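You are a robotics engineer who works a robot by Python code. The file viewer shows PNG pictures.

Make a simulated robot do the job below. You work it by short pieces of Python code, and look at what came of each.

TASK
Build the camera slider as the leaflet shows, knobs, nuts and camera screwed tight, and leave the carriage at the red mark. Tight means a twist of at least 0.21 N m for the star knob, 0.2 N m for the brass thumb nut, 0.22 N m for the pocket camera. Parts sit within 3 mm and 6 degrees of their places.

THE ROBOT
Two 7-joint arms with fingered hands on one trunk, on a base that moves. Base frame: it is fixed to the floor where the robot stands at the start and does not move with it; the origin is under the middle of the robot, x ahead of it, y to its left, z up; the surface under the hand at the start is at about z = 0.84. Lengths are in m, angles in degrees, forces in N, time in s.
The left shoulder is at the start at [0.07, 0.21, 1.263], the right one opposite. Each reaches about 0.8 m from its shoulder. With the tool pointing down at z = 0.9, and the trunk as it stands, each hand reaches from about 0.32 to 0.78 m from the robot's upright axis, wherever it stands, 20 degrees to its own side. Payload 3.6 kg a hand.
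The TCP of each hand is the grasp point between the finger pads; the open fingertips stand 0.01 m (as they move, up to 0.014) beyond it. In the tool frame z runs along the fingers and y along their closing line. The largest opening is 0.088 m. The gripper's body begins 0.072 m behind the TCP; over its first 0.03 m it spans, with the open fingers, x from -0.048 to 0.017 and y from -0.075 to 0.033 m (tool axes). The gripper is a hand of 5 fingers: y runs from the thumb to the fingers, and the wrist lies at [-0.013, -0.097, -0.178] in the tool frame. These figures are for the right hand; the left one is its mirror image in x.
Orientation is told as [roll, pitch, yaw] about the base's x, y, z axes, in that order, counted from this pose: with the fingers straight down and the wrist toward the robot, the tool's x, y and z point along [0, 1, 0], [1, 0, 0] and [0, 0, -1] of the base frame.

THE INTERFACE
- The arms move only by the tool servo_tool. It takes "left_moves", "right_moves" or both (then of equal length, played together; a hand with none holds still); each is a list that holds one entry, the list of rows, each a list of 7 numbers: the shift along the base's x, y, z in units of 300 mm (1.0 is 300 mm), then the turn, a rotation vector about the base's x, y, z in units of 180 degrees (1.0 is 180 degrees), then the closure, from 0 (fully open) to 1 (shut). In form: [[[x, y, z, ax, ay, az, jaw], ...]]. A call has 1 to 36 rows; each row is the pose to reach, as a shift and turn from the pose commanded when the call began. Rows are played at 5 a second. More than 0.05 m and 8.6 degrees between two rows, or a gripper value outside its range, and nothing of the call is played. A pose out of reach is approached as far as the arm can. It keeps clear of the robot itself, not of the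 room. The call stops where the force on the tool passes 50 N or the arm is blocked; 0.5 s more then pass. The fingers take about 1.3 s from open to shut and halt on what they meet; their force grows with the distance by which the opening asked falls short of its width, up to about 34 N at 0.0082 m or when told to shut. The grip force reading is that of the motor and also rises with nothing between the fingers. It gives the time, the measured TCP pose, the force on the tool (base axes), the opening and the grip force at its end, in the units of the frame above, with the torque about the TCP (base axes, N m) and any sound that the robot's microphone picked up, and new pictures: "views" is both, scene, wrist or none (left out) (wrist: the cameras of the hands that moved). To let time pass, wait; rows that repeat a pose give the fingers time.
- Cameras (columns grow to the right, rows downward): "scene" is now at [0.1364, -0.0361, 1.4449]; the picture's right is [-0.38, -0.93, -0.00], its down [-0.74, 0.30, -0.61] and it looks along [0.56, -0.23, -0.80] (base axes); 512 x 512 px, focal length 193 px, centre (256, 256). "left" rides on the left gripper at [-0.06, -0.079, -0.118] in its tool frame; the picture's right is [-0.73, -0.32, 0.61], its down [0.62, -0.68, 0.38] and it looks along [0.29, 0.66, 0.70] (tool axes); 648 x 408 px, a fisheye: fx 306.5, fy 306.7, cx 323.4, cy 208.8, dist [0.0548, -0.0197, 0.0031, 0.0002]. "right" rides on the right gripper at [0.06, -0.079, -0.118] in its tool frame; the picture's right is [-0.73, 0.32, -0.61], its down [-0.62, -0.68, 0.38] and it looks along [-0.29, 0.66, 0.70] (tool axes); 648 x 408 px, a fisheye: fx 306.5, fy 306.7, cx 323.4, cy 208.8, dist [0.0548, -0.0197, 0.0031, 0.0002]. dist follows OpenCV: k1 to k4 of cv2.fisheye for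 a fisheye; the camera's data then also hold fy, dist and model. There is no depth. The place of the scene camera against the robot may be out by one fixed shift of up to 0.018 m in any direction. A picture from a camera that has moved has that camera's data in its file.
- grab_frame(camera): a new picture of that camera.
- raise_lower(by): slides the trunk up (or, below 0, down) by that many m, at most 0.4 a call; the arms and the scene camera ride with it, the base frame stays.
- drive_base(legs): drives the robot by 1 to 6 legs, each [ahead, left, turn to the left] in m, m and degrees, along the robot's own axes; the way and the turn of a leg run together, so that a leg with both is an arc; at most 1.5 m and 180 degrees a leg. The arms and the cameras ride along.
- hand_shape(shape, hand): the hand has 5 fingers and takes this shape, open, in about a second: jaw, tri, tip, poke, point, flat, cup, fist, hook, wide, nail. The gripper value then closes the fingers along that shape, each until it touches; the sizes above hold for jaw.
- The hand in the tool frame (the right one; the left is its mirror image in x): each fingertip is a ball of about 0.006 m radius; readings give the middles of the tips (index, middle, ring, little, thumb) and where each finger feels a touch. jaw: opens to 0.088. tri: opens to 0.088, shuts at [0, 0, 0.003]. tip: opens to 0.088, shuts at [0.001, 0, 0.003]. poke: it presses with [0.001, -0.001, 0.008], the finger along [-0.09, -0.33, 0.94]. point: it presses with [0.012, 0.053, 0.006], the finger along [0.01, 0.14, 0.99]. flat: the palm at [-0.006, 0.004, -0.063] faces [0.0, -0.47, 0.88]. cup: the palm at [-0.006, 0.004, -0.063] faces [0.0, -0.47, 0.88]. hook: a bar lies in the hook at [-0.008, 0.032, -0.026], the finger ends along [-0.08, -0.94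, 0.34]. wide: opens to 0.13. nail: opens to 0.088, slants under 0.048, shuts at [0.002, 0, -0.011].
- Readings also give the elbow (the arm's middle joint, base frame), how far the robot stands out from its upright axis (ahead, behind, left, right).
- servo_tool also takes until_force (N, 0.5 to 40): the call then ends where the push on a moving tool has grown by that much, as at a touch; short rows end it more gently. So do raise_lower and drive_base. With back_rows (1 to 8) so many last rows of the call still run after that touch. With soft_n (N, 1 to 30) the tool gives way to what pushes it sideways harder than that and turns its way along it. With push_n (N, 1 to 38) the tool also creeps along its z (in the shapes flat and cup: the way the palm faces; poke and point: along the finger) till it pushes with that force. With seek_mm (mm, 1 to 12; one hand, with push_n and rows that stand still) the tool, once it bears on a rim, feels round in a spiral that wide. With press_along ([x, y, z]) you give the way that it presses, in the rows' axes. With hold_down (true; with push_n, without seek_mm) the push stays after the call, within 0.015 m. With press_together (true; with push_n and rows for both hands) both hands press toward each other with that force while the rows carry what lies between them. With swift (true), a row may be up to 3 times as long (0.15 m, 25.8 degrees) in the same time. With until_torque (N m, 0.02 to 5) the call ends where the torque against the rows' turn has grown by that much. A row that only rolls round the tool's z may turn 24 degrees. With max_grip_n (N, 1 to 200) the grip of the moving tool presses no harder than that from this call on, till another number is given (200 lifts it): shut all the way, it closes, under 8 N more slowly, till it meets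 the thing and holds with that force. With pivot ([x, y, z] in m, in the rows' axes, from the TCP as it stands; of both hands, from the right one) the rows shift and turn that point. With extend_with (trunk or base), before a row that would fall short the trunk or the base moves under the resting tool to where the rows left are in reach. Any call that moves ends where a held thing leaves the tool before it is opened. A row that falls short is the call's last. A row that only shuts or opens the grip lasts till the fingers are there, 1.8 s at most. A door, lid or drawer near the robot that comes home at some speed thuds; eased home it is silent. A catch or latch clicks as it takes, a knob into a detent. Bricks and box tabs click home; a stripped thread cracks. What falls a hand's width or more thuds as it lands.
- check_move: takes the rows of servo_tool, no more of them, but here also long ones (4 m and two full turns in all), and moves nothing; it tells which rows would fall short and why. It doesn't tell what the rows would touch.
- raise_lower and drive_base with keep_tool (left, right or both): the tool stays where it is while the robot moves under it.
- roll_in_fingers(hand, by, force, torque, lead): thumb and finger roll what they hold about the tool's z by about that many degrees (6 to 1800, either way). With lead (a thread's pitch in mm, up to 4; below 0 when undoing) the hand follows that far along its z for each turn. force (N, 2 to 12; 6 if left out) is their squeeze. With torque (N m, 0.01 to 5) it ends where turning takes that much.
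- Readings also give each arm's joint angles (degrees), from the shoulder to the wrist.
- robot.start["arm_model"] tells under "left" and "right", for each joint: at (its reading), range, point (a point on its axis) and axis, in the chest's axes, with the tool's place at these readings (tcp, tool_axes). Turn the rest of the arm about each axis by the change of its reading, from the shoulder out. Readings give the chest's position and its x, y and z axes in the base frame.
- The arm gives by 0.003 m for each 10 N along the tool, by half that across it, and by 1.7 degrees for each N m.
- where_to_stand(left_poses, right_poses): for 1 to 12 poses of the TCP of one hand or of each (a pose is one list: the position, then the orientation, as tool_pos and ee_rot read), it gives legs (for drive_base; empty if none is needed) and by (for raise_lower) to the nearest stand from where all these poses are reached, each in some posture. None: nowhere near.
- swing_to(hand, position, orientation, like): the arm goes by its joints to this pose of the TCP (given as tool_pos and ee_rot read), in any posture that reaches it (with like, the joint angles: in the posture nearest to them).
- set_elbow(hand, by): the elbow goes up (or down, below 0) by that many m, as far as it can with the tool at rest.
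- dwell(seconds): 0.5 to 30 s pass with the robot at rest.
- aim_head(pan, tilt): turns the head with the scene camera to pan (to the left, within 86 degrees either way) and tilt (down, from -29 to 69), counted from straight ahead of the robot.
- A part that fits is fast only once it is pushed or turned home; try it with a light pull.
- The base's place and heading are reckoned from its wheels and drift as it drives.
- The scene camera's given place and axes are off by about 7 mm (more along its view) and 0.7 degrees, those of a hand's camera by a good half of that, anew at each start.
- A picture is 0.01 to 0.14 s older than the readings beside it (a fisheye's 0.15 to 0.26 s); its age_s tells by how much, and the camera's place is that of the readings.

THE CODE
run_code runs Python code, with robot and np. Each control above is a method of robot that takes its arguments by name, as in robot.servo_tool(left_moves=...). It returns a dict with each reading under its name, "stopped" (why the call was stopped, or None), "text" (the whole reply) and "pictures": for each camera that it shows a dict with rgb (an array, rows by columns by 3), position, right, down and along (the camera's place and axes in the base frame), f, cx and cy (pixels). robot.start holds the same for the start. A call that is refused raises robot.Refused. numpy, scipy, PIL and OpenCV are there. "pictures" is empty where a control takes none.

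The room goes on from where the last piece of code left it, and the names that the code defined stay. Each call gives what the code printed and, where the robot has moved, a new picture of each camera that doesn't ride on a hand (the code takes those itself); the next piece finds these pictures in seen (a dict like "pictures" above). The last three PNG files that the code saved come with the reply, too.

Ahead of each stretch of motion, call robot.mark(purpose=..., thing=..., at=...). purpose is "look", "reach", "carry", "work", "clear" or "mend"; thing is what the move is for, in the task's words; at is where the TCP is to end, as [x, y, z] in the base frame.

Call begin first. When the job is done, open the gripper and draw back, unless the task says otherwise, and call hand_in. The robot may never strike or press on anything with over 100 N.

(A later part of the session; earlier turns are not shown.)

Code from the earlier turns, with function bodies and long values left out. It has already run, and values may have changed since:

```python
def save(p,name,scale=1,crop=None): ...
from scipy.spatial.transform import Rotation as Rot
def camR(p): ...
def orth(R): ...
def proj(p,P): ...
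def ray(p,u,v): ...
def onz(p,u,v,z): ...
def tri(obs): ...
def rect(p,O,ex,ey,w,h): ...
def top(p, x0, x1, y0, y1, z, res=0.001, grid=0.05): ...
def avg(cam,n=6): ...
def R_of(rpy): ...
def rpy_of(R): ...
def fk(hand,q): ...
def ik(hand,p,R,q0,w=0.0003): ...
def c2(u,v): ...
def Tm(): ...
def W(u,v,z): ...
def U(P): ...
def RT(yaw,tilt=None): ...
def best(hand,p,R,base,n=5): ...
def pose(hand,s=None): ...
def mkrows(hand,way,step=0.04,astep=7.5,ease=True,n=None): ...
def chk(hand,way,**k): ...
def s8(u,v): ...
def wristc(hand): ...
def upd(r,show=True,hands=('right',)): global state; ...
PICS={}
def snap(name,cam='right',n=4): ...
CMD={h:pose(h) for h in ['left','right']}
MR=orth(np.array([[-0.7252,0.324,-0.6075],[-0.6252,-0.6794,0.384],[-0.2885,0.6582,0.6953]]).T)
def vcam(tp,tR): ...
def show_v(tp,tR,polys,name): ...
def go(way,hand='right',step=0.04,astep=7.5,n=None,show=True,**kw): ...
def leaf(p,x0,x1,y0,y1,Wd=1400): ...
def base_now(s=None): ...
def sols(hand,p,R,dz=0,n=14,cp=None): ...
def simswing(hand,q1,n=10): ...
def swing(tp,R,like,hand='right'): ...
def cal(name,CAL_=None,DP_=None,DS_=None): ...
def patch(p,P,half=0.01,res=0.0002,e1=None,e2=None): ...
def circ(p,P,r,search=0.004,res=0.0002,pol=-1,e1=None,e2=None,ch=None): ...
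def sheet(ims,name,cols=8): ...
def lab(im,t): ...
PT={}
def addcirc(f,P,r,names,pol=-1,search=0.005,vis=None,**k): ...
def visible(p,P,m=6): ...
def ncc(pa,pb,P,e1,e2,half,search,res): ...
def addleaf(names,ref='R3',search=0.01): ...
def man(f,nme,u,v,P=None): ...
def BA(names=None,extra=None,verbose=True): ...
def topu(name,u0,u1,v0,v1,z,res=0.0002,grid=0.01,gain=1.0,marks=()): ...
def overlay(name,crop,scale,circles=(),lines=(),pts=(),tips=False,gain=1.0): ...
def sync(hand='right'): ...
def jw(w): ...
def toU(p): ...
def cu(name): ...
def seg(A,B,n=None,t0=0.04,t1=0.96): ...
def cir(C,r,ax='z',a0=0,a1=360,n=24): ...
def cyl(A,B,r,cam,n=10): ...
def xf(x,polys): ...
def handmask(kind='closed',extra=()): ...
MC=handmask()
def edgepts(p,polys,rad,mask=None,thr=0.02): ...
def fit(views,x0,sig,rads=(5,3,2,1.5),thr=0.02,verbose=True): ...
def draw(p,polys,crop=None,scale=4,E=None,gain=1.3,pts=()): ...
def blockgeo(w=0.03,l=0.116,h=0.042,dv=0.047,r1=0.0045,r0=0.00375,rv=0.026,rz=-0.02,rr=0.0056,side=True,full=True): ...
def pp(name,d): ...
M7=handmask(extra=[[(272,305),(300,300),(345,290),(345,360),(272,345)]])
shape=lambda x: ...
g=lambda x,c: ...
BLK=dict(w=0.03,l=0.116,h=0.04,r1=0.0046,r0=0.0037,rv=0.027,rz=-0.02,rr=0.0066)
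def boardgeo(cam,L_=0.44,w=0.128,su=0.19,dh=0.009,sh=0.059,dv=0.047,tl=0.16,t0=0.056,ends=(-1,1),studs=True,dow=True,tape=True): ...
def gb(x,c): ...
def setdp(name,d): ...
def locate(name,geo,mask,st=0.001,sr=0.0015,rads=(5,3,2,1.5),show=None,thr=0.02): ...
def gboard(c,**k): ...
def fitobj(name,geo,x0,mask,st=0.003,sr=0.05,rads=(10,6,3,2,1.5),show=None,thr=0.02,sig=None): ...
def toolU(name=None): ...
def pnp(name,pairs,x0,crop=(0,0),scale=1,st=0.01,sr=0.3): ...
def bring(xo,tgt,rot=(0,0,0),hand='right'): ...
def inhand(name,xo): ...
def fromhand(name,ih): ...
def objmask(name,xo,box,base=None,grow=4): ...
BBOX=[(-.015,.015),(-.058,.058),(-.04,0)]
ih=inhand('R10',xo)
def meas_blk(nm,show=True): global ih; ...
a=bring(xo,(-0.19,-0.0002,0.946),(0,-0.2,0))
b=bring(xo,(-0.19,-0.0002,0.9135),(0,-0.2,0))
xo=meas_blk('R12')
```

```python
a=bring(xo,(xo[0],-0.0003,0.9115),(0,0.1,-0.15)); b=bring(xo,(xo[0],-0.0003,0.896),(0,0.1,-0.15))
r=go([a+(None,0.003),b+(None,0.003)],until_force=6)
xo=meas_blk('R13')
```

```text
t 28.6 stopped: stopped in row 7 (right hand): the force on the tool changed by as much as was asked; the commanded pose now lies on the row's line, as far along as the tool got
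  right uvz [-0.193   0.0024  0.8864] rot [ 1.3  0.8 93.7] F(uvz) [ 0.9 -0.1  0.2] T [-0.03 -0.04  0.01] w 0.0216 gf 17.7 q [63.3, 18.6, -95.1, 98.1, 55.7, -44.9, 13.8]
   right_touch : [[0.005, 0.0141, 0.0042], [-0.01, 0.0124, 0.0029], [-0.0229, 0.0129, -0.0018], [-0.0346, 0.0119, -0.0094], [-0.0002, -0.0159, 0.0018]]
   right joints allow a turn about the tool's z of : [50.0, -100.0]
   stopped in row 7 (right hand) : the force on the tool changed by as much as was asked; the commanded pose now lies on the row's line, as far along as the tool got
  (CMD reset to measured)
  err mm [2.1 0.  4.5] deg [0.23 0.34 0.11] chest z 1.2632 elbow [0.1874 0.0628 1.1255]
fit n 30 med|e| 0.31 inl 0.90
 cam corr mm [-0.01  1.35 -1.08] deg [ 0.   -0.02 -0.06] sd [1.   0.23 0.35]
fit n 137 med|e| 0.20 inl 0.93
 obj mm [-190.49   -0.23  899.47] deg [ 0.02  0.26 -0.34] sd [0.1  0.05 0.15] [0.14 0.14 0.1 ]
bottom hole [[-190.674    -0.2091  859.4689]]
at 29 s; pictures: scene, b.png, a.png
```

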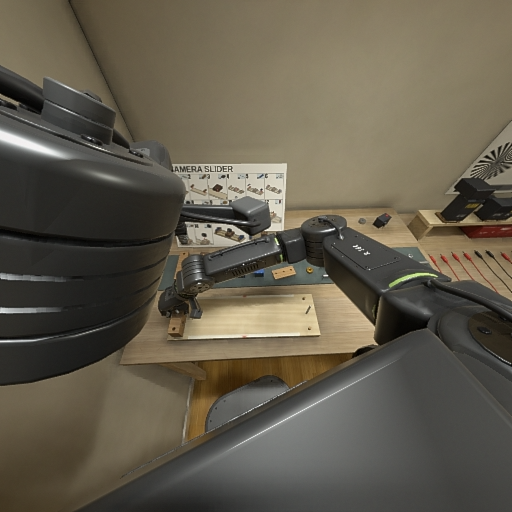

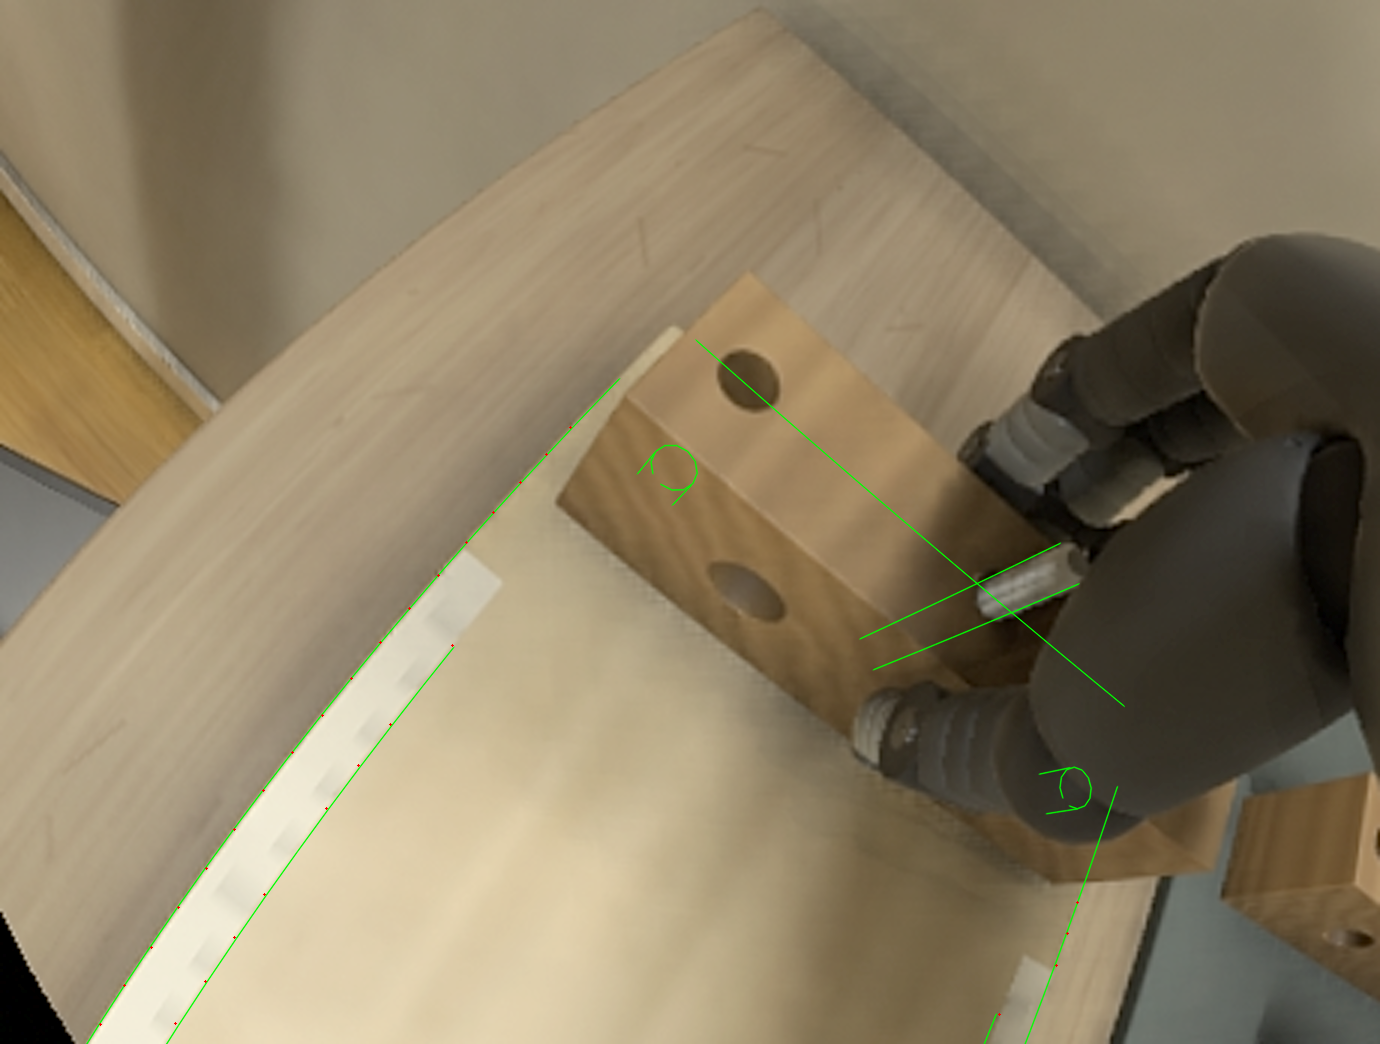

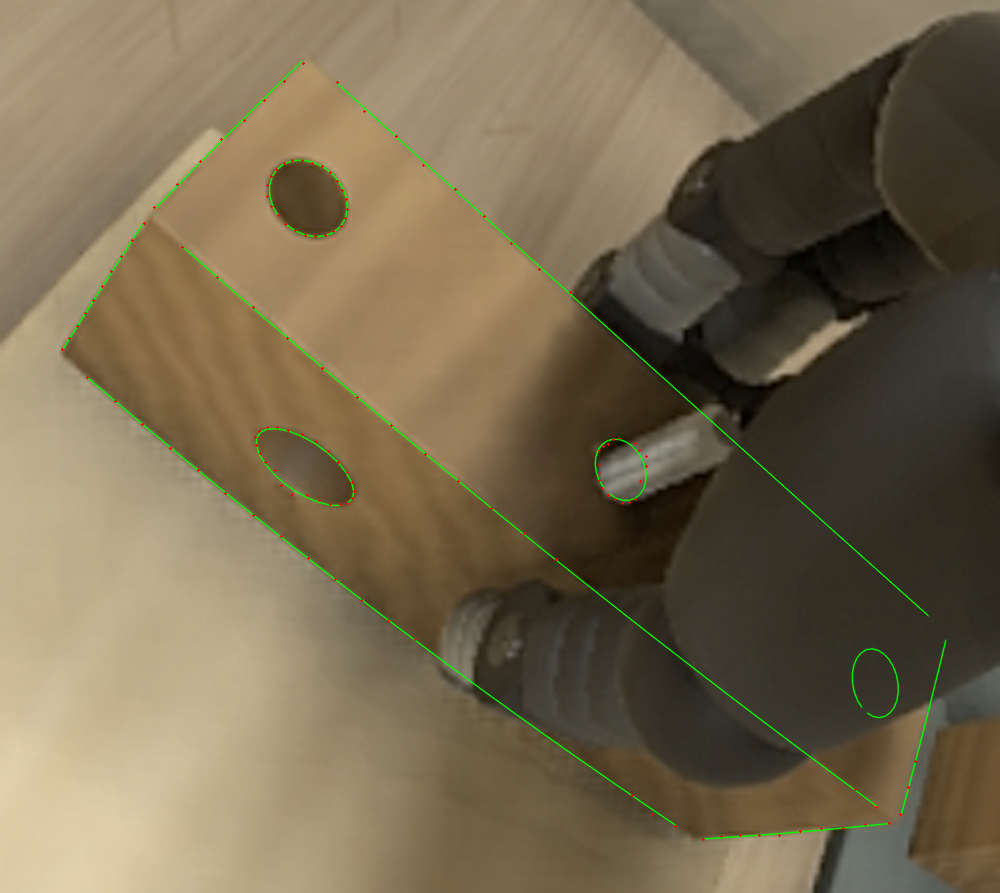

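```python
Bc=U(PT['Bm']); d=U(PT['Bf'])-U(PT['Bn']); print(Bc,np.degrees(np.arctan2(-d[0],d[1])))
robot.mark(purpose='clear',thing='end block',at=list(W(-0.193,0.002,0.94)))
r=go([(None,None,jw(0.044))],show=False)
tp=U(CMD['right'][0])
robot.mark(purpose='reach',thing='second end block',at=list(W(Bc[0],Bc[1]+0.002,0.873)))
r=go([(W(tp[0],tp[1],0.935),None,None,0.025),(W(-0.205,0.09,0.945),RT(94.5)),(W(Bc[0],Bc[1]+0.002,0.925),),(W(Bc[0],Bc[1]+0.002,0.905),None,None,0.02)])
snap('R14')
xB=fitobj('R14',lambda c:blockgeo(**BLK),np.r_[Bc,0,0,0.014],M7,rads=(10,6,3,2,1.5),show='a.png',thr=0.012,sig=[0.003]*3+[0.003,0.003,0.02])
print(r['right_fingertips'])
```

```text
[-0.219   0.1772  0.8853] 0.8541710393932683
t 32.3 stopped: None
  right uvz [-0.2186  0.1788  0.905 ] rot [ 0.1  0.  94.3] F(uvz) [-0.1  0.5 -0.3] T [-0.02  0.    0.  ] w 0.0461 gf 0.0 q [66.7, 8.7, -82.7, 54.8, 90.8, -47.9, -37.1]
   right joints allow a turn about the tool's z of : [130.0, -20.0]
  err mm [ 0.4 -0.4  0. ] deg [-0.1  -0.01 -0.24] chest z 1.2654 elbow [0.1274 0.0596 1.1489]
fit n 139 med|e| 0.14 inl 0.96
 obj mm [-219.01  177.7   883.84] deg [0.14 0.13 1.06] sd [0.13 0.05 0.21] [0.15 0.12 0.12]
[[0.0056, 0.0292, 0.0046], [-0.009, 0.0291, 0.0033], [-0.0239, 0.0292, 0.0003], [-0.0361, 0.0307, -0.0097], [0.0004, -0.0305, 0.003]]
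at 32 s; pictures: scene, a.png
```

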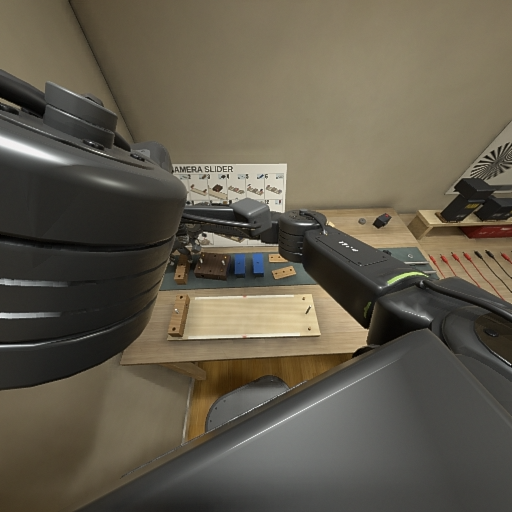

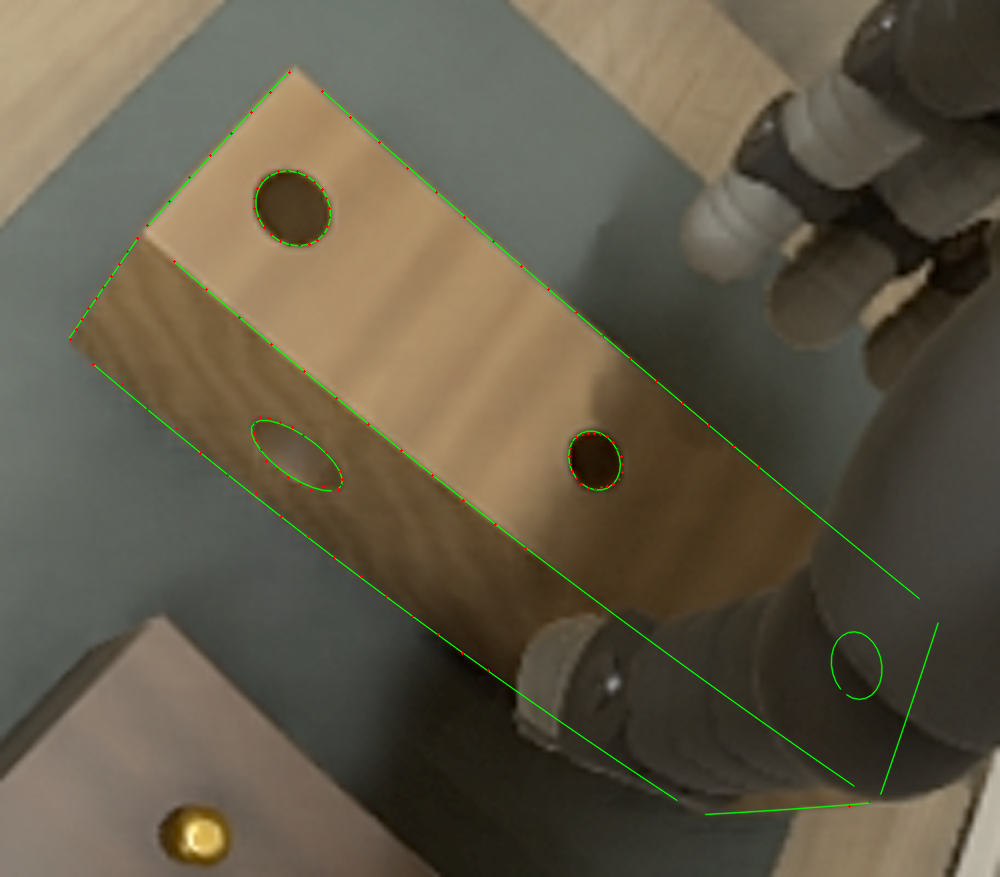

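```python
def rel(d,hand='right'): return CMD[hand][0]+Tm()@np.array(d,float)
def trunk(by,**k):
    r=robot.raise_lower(by=by,**k); upd(r); sync('right'); sync('left'); print(' chest',r['chest position']); return r
r=go([(rel((0,0,-0.032)),None,None,0.012),(None,None,1.0)],max_grip_n=18)
robot.mark(purpose='carry',thing='second end block',at=list(W(0.188,0.002,0.887)))
r=trunk(0.09)
chk('right',[(W(0.188,0.04,0.96),RT(93.7))])
for o in sols('right',W(0.188,0.002,0.95),RT(93.7)): print('   ',round(o[0]),o[1].round(),o[2])
```

```text
t 34.6 stopped: None
  right uvz [-0.2185  0.1787  0.8721] rot [ 0.   0.1 94.3] F(uvz) [0.4 0.3 0.1] T [-0.01  0.03  0.01] w 0.0238 gf 17.8 q [63.5, 6.3, -81.9, 49.3, 91.0, -46.2, -41.9]
   right_touch : [[0.0048, 0.0147, 0.0031], [-0.0087, 0.0122, 0.0028], [-0.0235, 0.012, 0.0002], [-0.0359, 0.0105, -0.0102], [0.0011, -0.016, 0.0026]]
   right joints allow a turn about the tool's z of : [10.0, -20.0]
  err mm [ 0.5 -0.5 -0.9] deg [ 0.01 -0.1  -0.24] chest z 1.2654 elbow [0.1216 0.0518 1.129 ]
t 36.1 stopped: None
  right uvz [-0.2174  0.1801  0.9616] rot [ 0.   0.1 94.3] F(uvz) [-0.4  0.1 -0.4] T [-0.02 -0.02  0.02] w 0.0208 gf 17.8 q [64.4, 6.3, -83.9, 49.1, 93.0, -45.3, -42.2]
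   right_touch : [[0.006, 0.0135, 0.0045], [-0.0096, 0.0135, 0.0034], [-0.022, 0.012, -0.0011], [-0.0353, 0.0093, -0.0095], [0.0014, -0.0164, 0.0017]]
 chest [0.107, 0.0015, 1.3529]
11 every row is in reach
right fingertips at the last pose, as now bent (base frame): [[0.415, -0.255, 0.957], [0.429, -0.26, 0.958], [0.442, -0.266, 0.961], [0.453, -0.271, 0.971], [0.409, -0.293, 0.958]]
    20 [ -8.  85. -40. 124.  91. -26. -55.] [ 0.4887 -0.0881  1.3063]
    20 [ 12.  86. -61. 124.  92. -24. -55.] [ 0.4866 -0.0811  1.3127]
    20 [ 14.  86. -63. 124. -88.  24. 125.] [ 0.4864 -0.0805  1.3133]
    2 [ -64.  113.    2.  124. -152.   -3. -160.] [0.4311 0.0026 1.3801]
    2 [167.  95. 145. 124.  90. -27. -55.] [ 0.4894 -0.0905  1.304 ]
    1 [ 94.  -3. 146. 124. 110.  78. -20.] [0.1004 0.078  1.3485]
    1 [-65. 108.   6. 124. 125.  -5. -80.] [ 0.4476 -0.0147  1.3678]
at 36 s; pictures: scene
```

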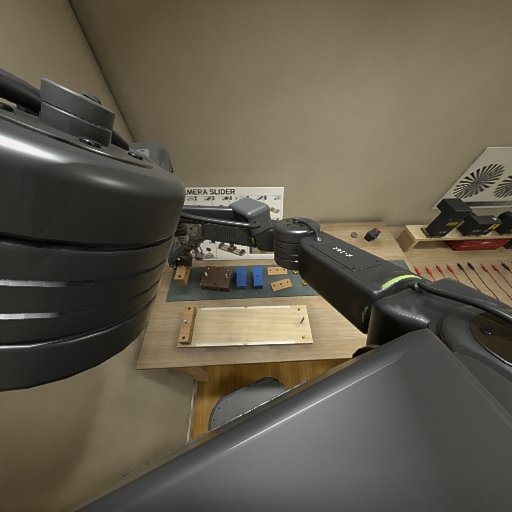

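```python
r=go([(W(0.188,0.035,0.96),RT(93.7))])
snap('R15'); xo=fromhand('R15',ih); locate('R15',gboard,objmask('R15',xo,BBOX,MC,8),show='b.png',rads=(8,5,3,2,1.5))
xo=fitobj('R15',lambda c:blockgeo(**BLK),fromhand('R15',ih),MC,rads=(8,5,3,2,1.5),show='a.png',thr=0.012)
```

```text
t 39.1 stopped: None
  right uvz [0.1856 0.0325 0.9613] rot [ 0.1  0.1 93.8] F(uvz) [ 0.1  0.3 -0.7] T [ 0.01 -0.02  0.  ] w 0.0208 gf 18.0 q [48.7, 85.5, -93.0, 121.6, 98.0, -26.8, -57.2]
   right_touch : [[0.0058, 0.0137, 0.0039], [-0.0087, 0.0134, 0.0025], [-0.022, 0.0115, -0.0006], [-0.0351, 0.0112, -0.009], [0.0005, -0.0161, 0.0012]]
   right joints allow a turn about the tool's z of : [10.0, -180.0]
  err mm [-2.4 -2.5  1.3] deg [-0.09 -0.11  0.06] chest z 1.3529 elbow [ 0.4825 -0.0668  1.3153]
fit n 230 med|e| 0.16 inl 0.89
 cam corr mm [-0.74 -0.9  -1.56] deg [ 0.01  0.09 -0.03] sd [0.18 0.29 0.31]
fit n 144 med|e| 0.15 inl 0.96
 obj mm [187.8   30.93 973.19] deg [ 0.86  0.83 -1.36] sd [0.09 0.04 0.13] [0.14 0.13 0.09]
at 39 s; pictures: scene, b.png, a.png
```

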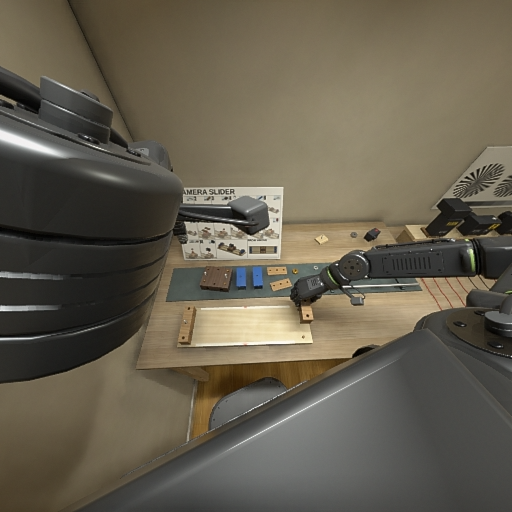

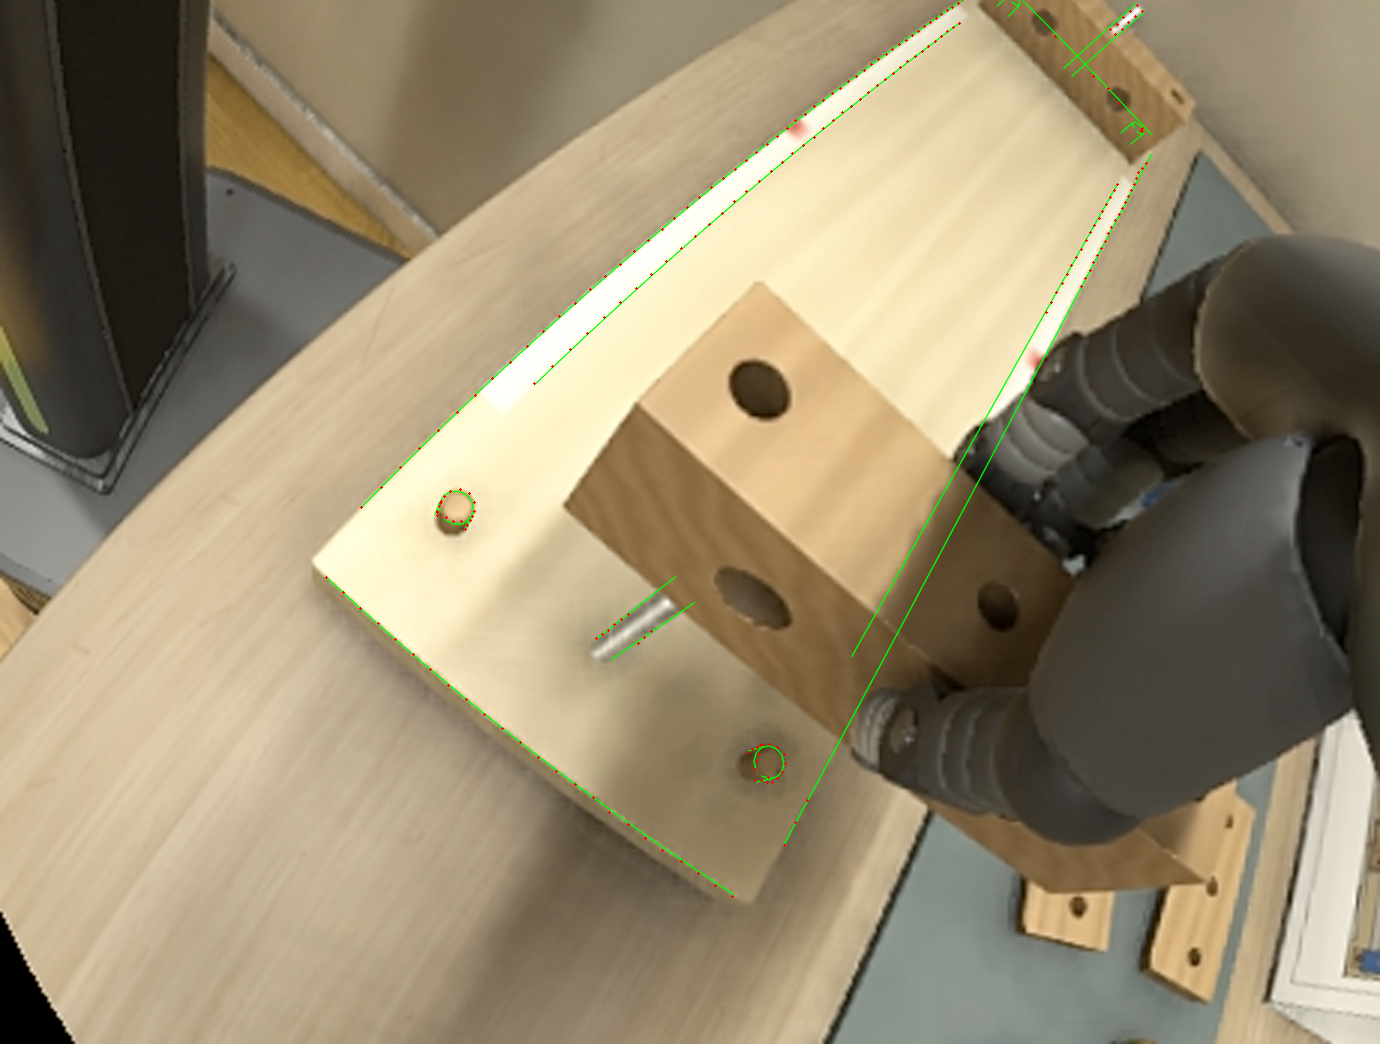

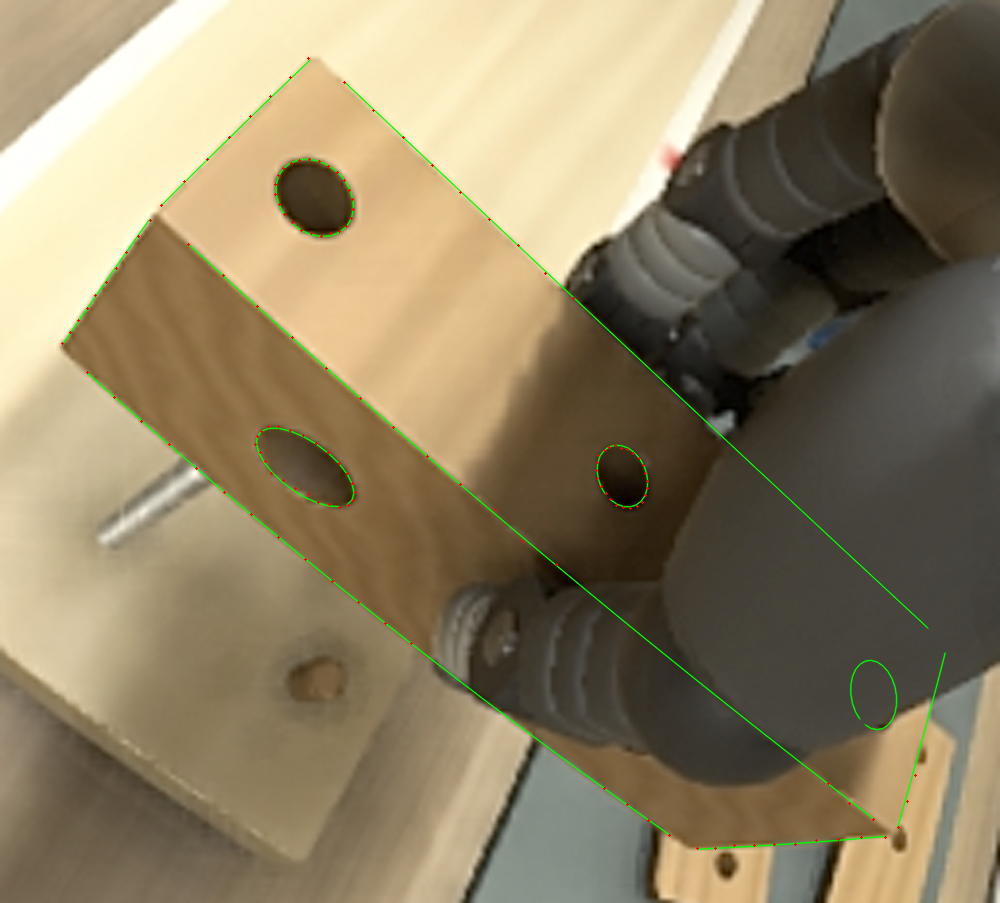

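```python
ih=inhand('R15',xo)
r=go([bring(xo,(0.19,0,0.962))],step=0.015,astep=4)
xo=meas_blk('R16')
```

```text
t 40.9 stopped: None
  right uvz [0.1901 0.0039 0.9505] rot [ 1.1  0.7 94.9] F(uvz) [ 0.2 -1.3 -0.5] T [ 0.01  0.01 -0.02] w 0.021 gf 17.7 q [46.0, 86.0, -94.9, 124.2, 92.3, -24.7, -53.9]
   right_touch : [[0.006, 0.0137, 0.0042], [-0.0084, 0.0129, 0.0031], [-0.0221, 0.0124, -0.0005], [-0.035, 0.0108, -0.01], [0.0001, -0.0165, 0.002]]
   right joints allow a turn about the tool's z of : [0.0, -180.0]
  err mm [-0.2  0.1  1.7] deg [-0.18  0.05 -0.21] chest z 1.3525 elbow [ 0.4869 -0.0745  1.3128]
fit n 170 med|e| 0.21 inl 0.88
 cam corr mm [ 1.09 -1.66 -0.63] deg [-0.04  0.01 -0.09] sd [0.19 0.3  0.44]
fit n 144 med|e| 0.15 inl 0.97
 obj mm [191.92   1.3  961.99] deg [-0.76 -0.12 -0.1 ] sd [0.09 0.04 0.13] [0.15 0.13 0.1 ]
bottom hole [[192.0056   0.7681 921.9906]]
at 41 s; pictures: scene, b.png, a.png
```

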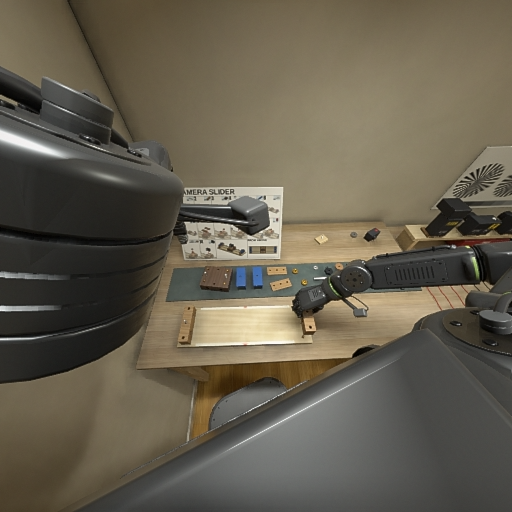

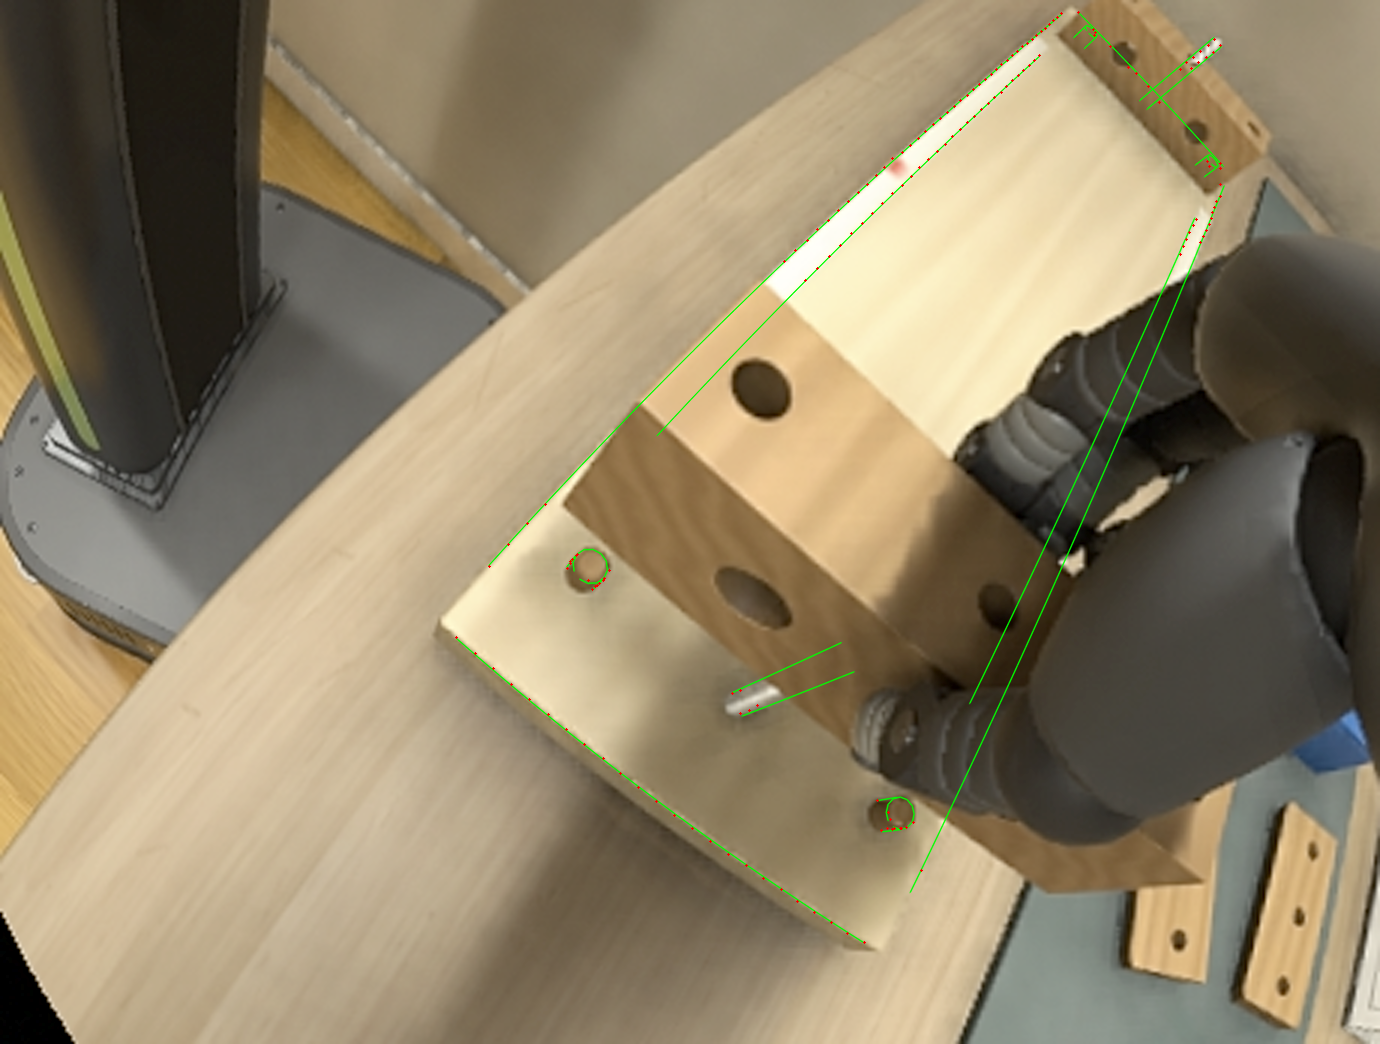

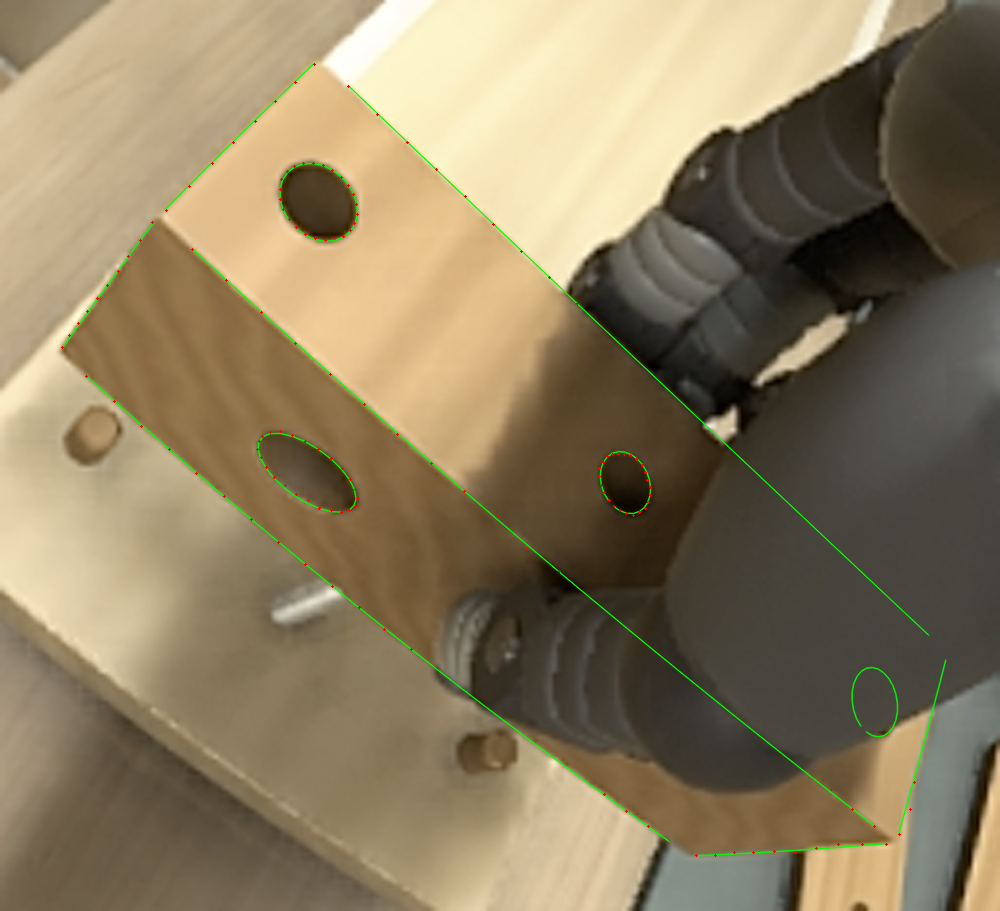

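```python
gR=lambda c:gboard(c,ends=(1,))
def meas_blk(nm,show=True,geo=gR,new=True):
    global ih
    if new: snap(nm)
    xo=fromhand(nm,ih); locate(nm,geo,objmask(nm,xo,BBOX,MC),show='b.png' if show else None)
    xo=fitobj(nm,lambda c:blockgeo(**BLK),fromhand(nm,ih),MC,rads=(5,3,2,1.5),show='a.png' if show else None,thr=0.012)
    print('bottom hole',xf(xo,[np.array([[0,0,-0.04]])])[0]*1000); ih=inhand(nm,xo); return xo
xo=meas_blk('R16',False,new=False)
a=bring(xo,(0.19,0,0.961)); b=bring(xo,(0.19,0,0.950)); c_=bring(xo,(0.19,0,0.9135))
r=go([a+(None,0.002),b+(None,0.002),c_+(None,0.005)],until_force=3.5)
xo=meas_blk('R17')
```

```text
fit n 144 med|e| 0.17 inl 0.92
 cam corr mm [ 0.89 -1.69 -0.8 ] deg [-0.04 -0.05 -0.09] sd [0.23 0.3  0.42]
fit n 144 med|e| 0.15 inl 0.97
 obj mm [191.82   1.28 961.74] deg [-0.76 -0.18 -0.1 ] sd [0.09 0.04 0.13] [0.15 0.13 0.09]
bottom hole [[191.948    0.7509 921.7401]]
t 44.5 stopped: None
  right uvz [0.1881 0.001  0.9022] rot [ 0.4  0.7 95.5] F(uvz) [-0.4 -0.6 -1.7] T [ 0.02 -0.   -0.01] w 0.0211 gf 18.1 q [41.7, 79.6, -96.7, 116.8, 91.9, -19.2, -57.7]
   right_touch : [[0.0038, 0.0134, 0.0031], [-0.0084, 0.0122, 0.0034], [-0.0222, 0.0105, -0.0002], [-0.0351, 0.0103, -0.0103], [-0.0003, -0.0159, 0.0019]]
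   right joints allow a turn about the tool's z of : [0.0, -190.0]
  err mm [-0.4 -1.7  1.6] deg [-0.24 -0.07  0.3 ] chest z 1.3525 elbow [ 0.4737 -0.0567  1.2881]
fit n 133 med|e| 0.11 inl 0.99
 cam corr mm [-0.16 -1.22  0.28] deg [-0.    0.01 -0.08] sd [0.16 0.28 0.56]
fit n 142 med|e| 0.18 inl 0.94
 obj mm [189.39   1.19 916.3 ] deg [ 0.41  0.07 -1.23] sd [0.09 0.04 0.13] [0.14 0.15 0.1 ]
bottom hole [[189.3456   1.4801 876.3013]]
at 45 s; pictures: scene, b.png, a.png
```

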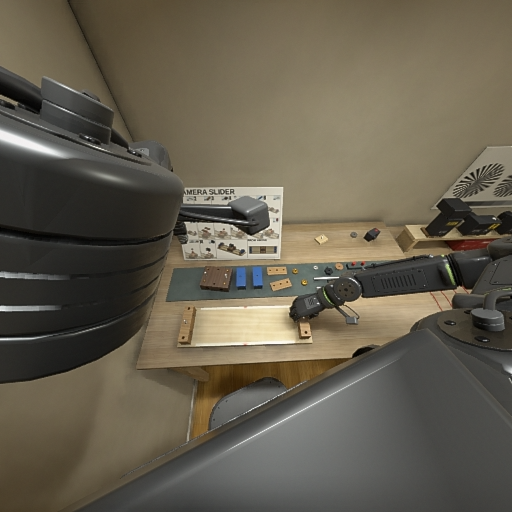

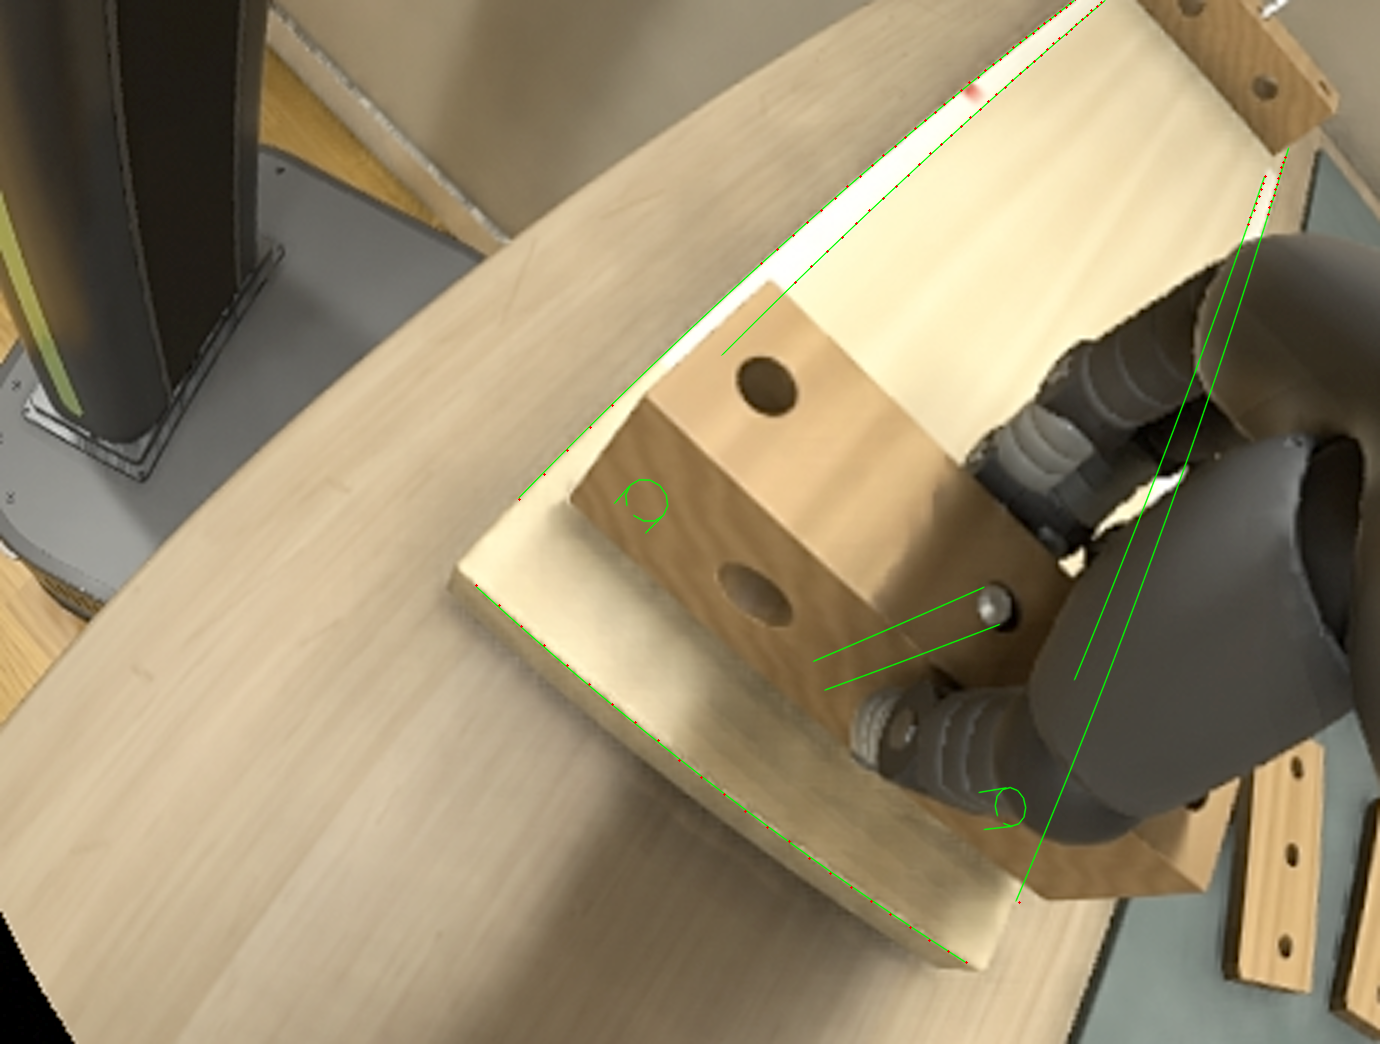

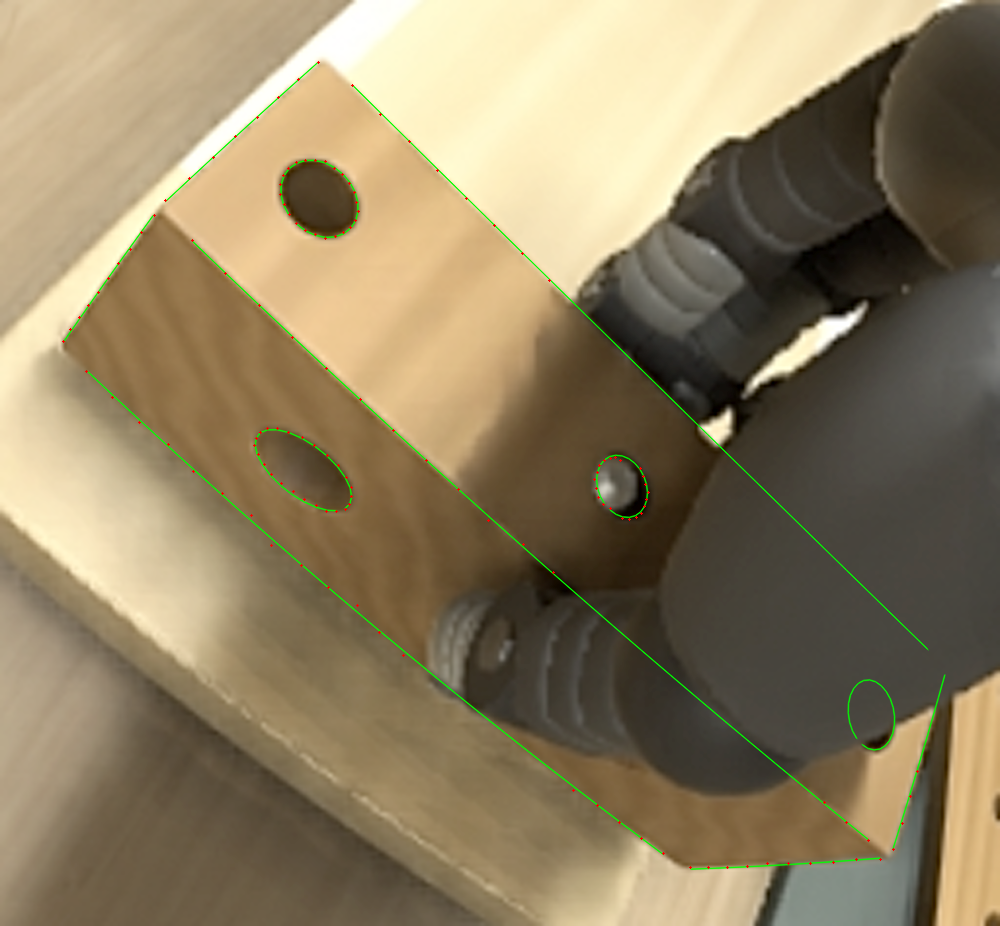

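```python
a=bring(xo,(0.1897,0.0005,0.9125),(0.1,0,0)); b=bring(xo,(0.1897,0.0005,0.896),(0.1,0,0))
r=go([a+(None,0.002),b+(None,0.003)],until_force=6)
xo=meas_blk('R18')
```

```text
t 46.7 stopped: stopped in row 8 (right hand): the force on the tool changed by as much as was asked; the commanded pose now lies on the row's line, as far along as the tool got
  right uvz [0.189  0.0012 0.8878] rot [ 0.5  0.7 96.4] F(uvz) [-0.3  0.1 -0.2] T [ 0.02  0.02 -0.04] w 0.0211 gf 18.3 q [40.2, 77.5, -96.6, 113.9, 94.8, -18.6, -62.0]
   right_touch : [[0.0053, 0.0135, 0.0031], [-0.0075, 0.0132, 0.0029], [-0.0215, 0.0107, 0.0003], [-0.0358, 0.0101, -0.0104], [-0.0006, -0.017, 0.0022]]
   right joints allow a turn about the tool's z of : [0.0, -190.0]
   stopped in row 8 (right hand) : the force on the tool changed by as much as was asked; the commanded pose now lies on the row's line, as far along as the tool got
  (CMD reset to measured)
  err mm [ 0.1 -0.7  7.5] deg [-0.03 -0.02 -0.04] chest z 1.3524 elbow [ 0.4692 -0.0519  1.2792]
fit n 136 med|e| 0.11 inl 0.98
 cam corr mm [ 0.53 -1.41 -1.74] deg [-0.03 -0.1   0.04] sd [0.14 0.25 0.56]
fit n 138 med|e| 0.18 inl 0.91
 obj mm [189.41   0.12 899.29] deg [ 0.4   0.16 -0.04] sd [0.1  0.04 0.14] [0.15 0.14 0.1 ]
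bottom hole [[189.2969   0.3977 859.295 ]]
at 47 s; pictures: scene, b.png, a.png
```

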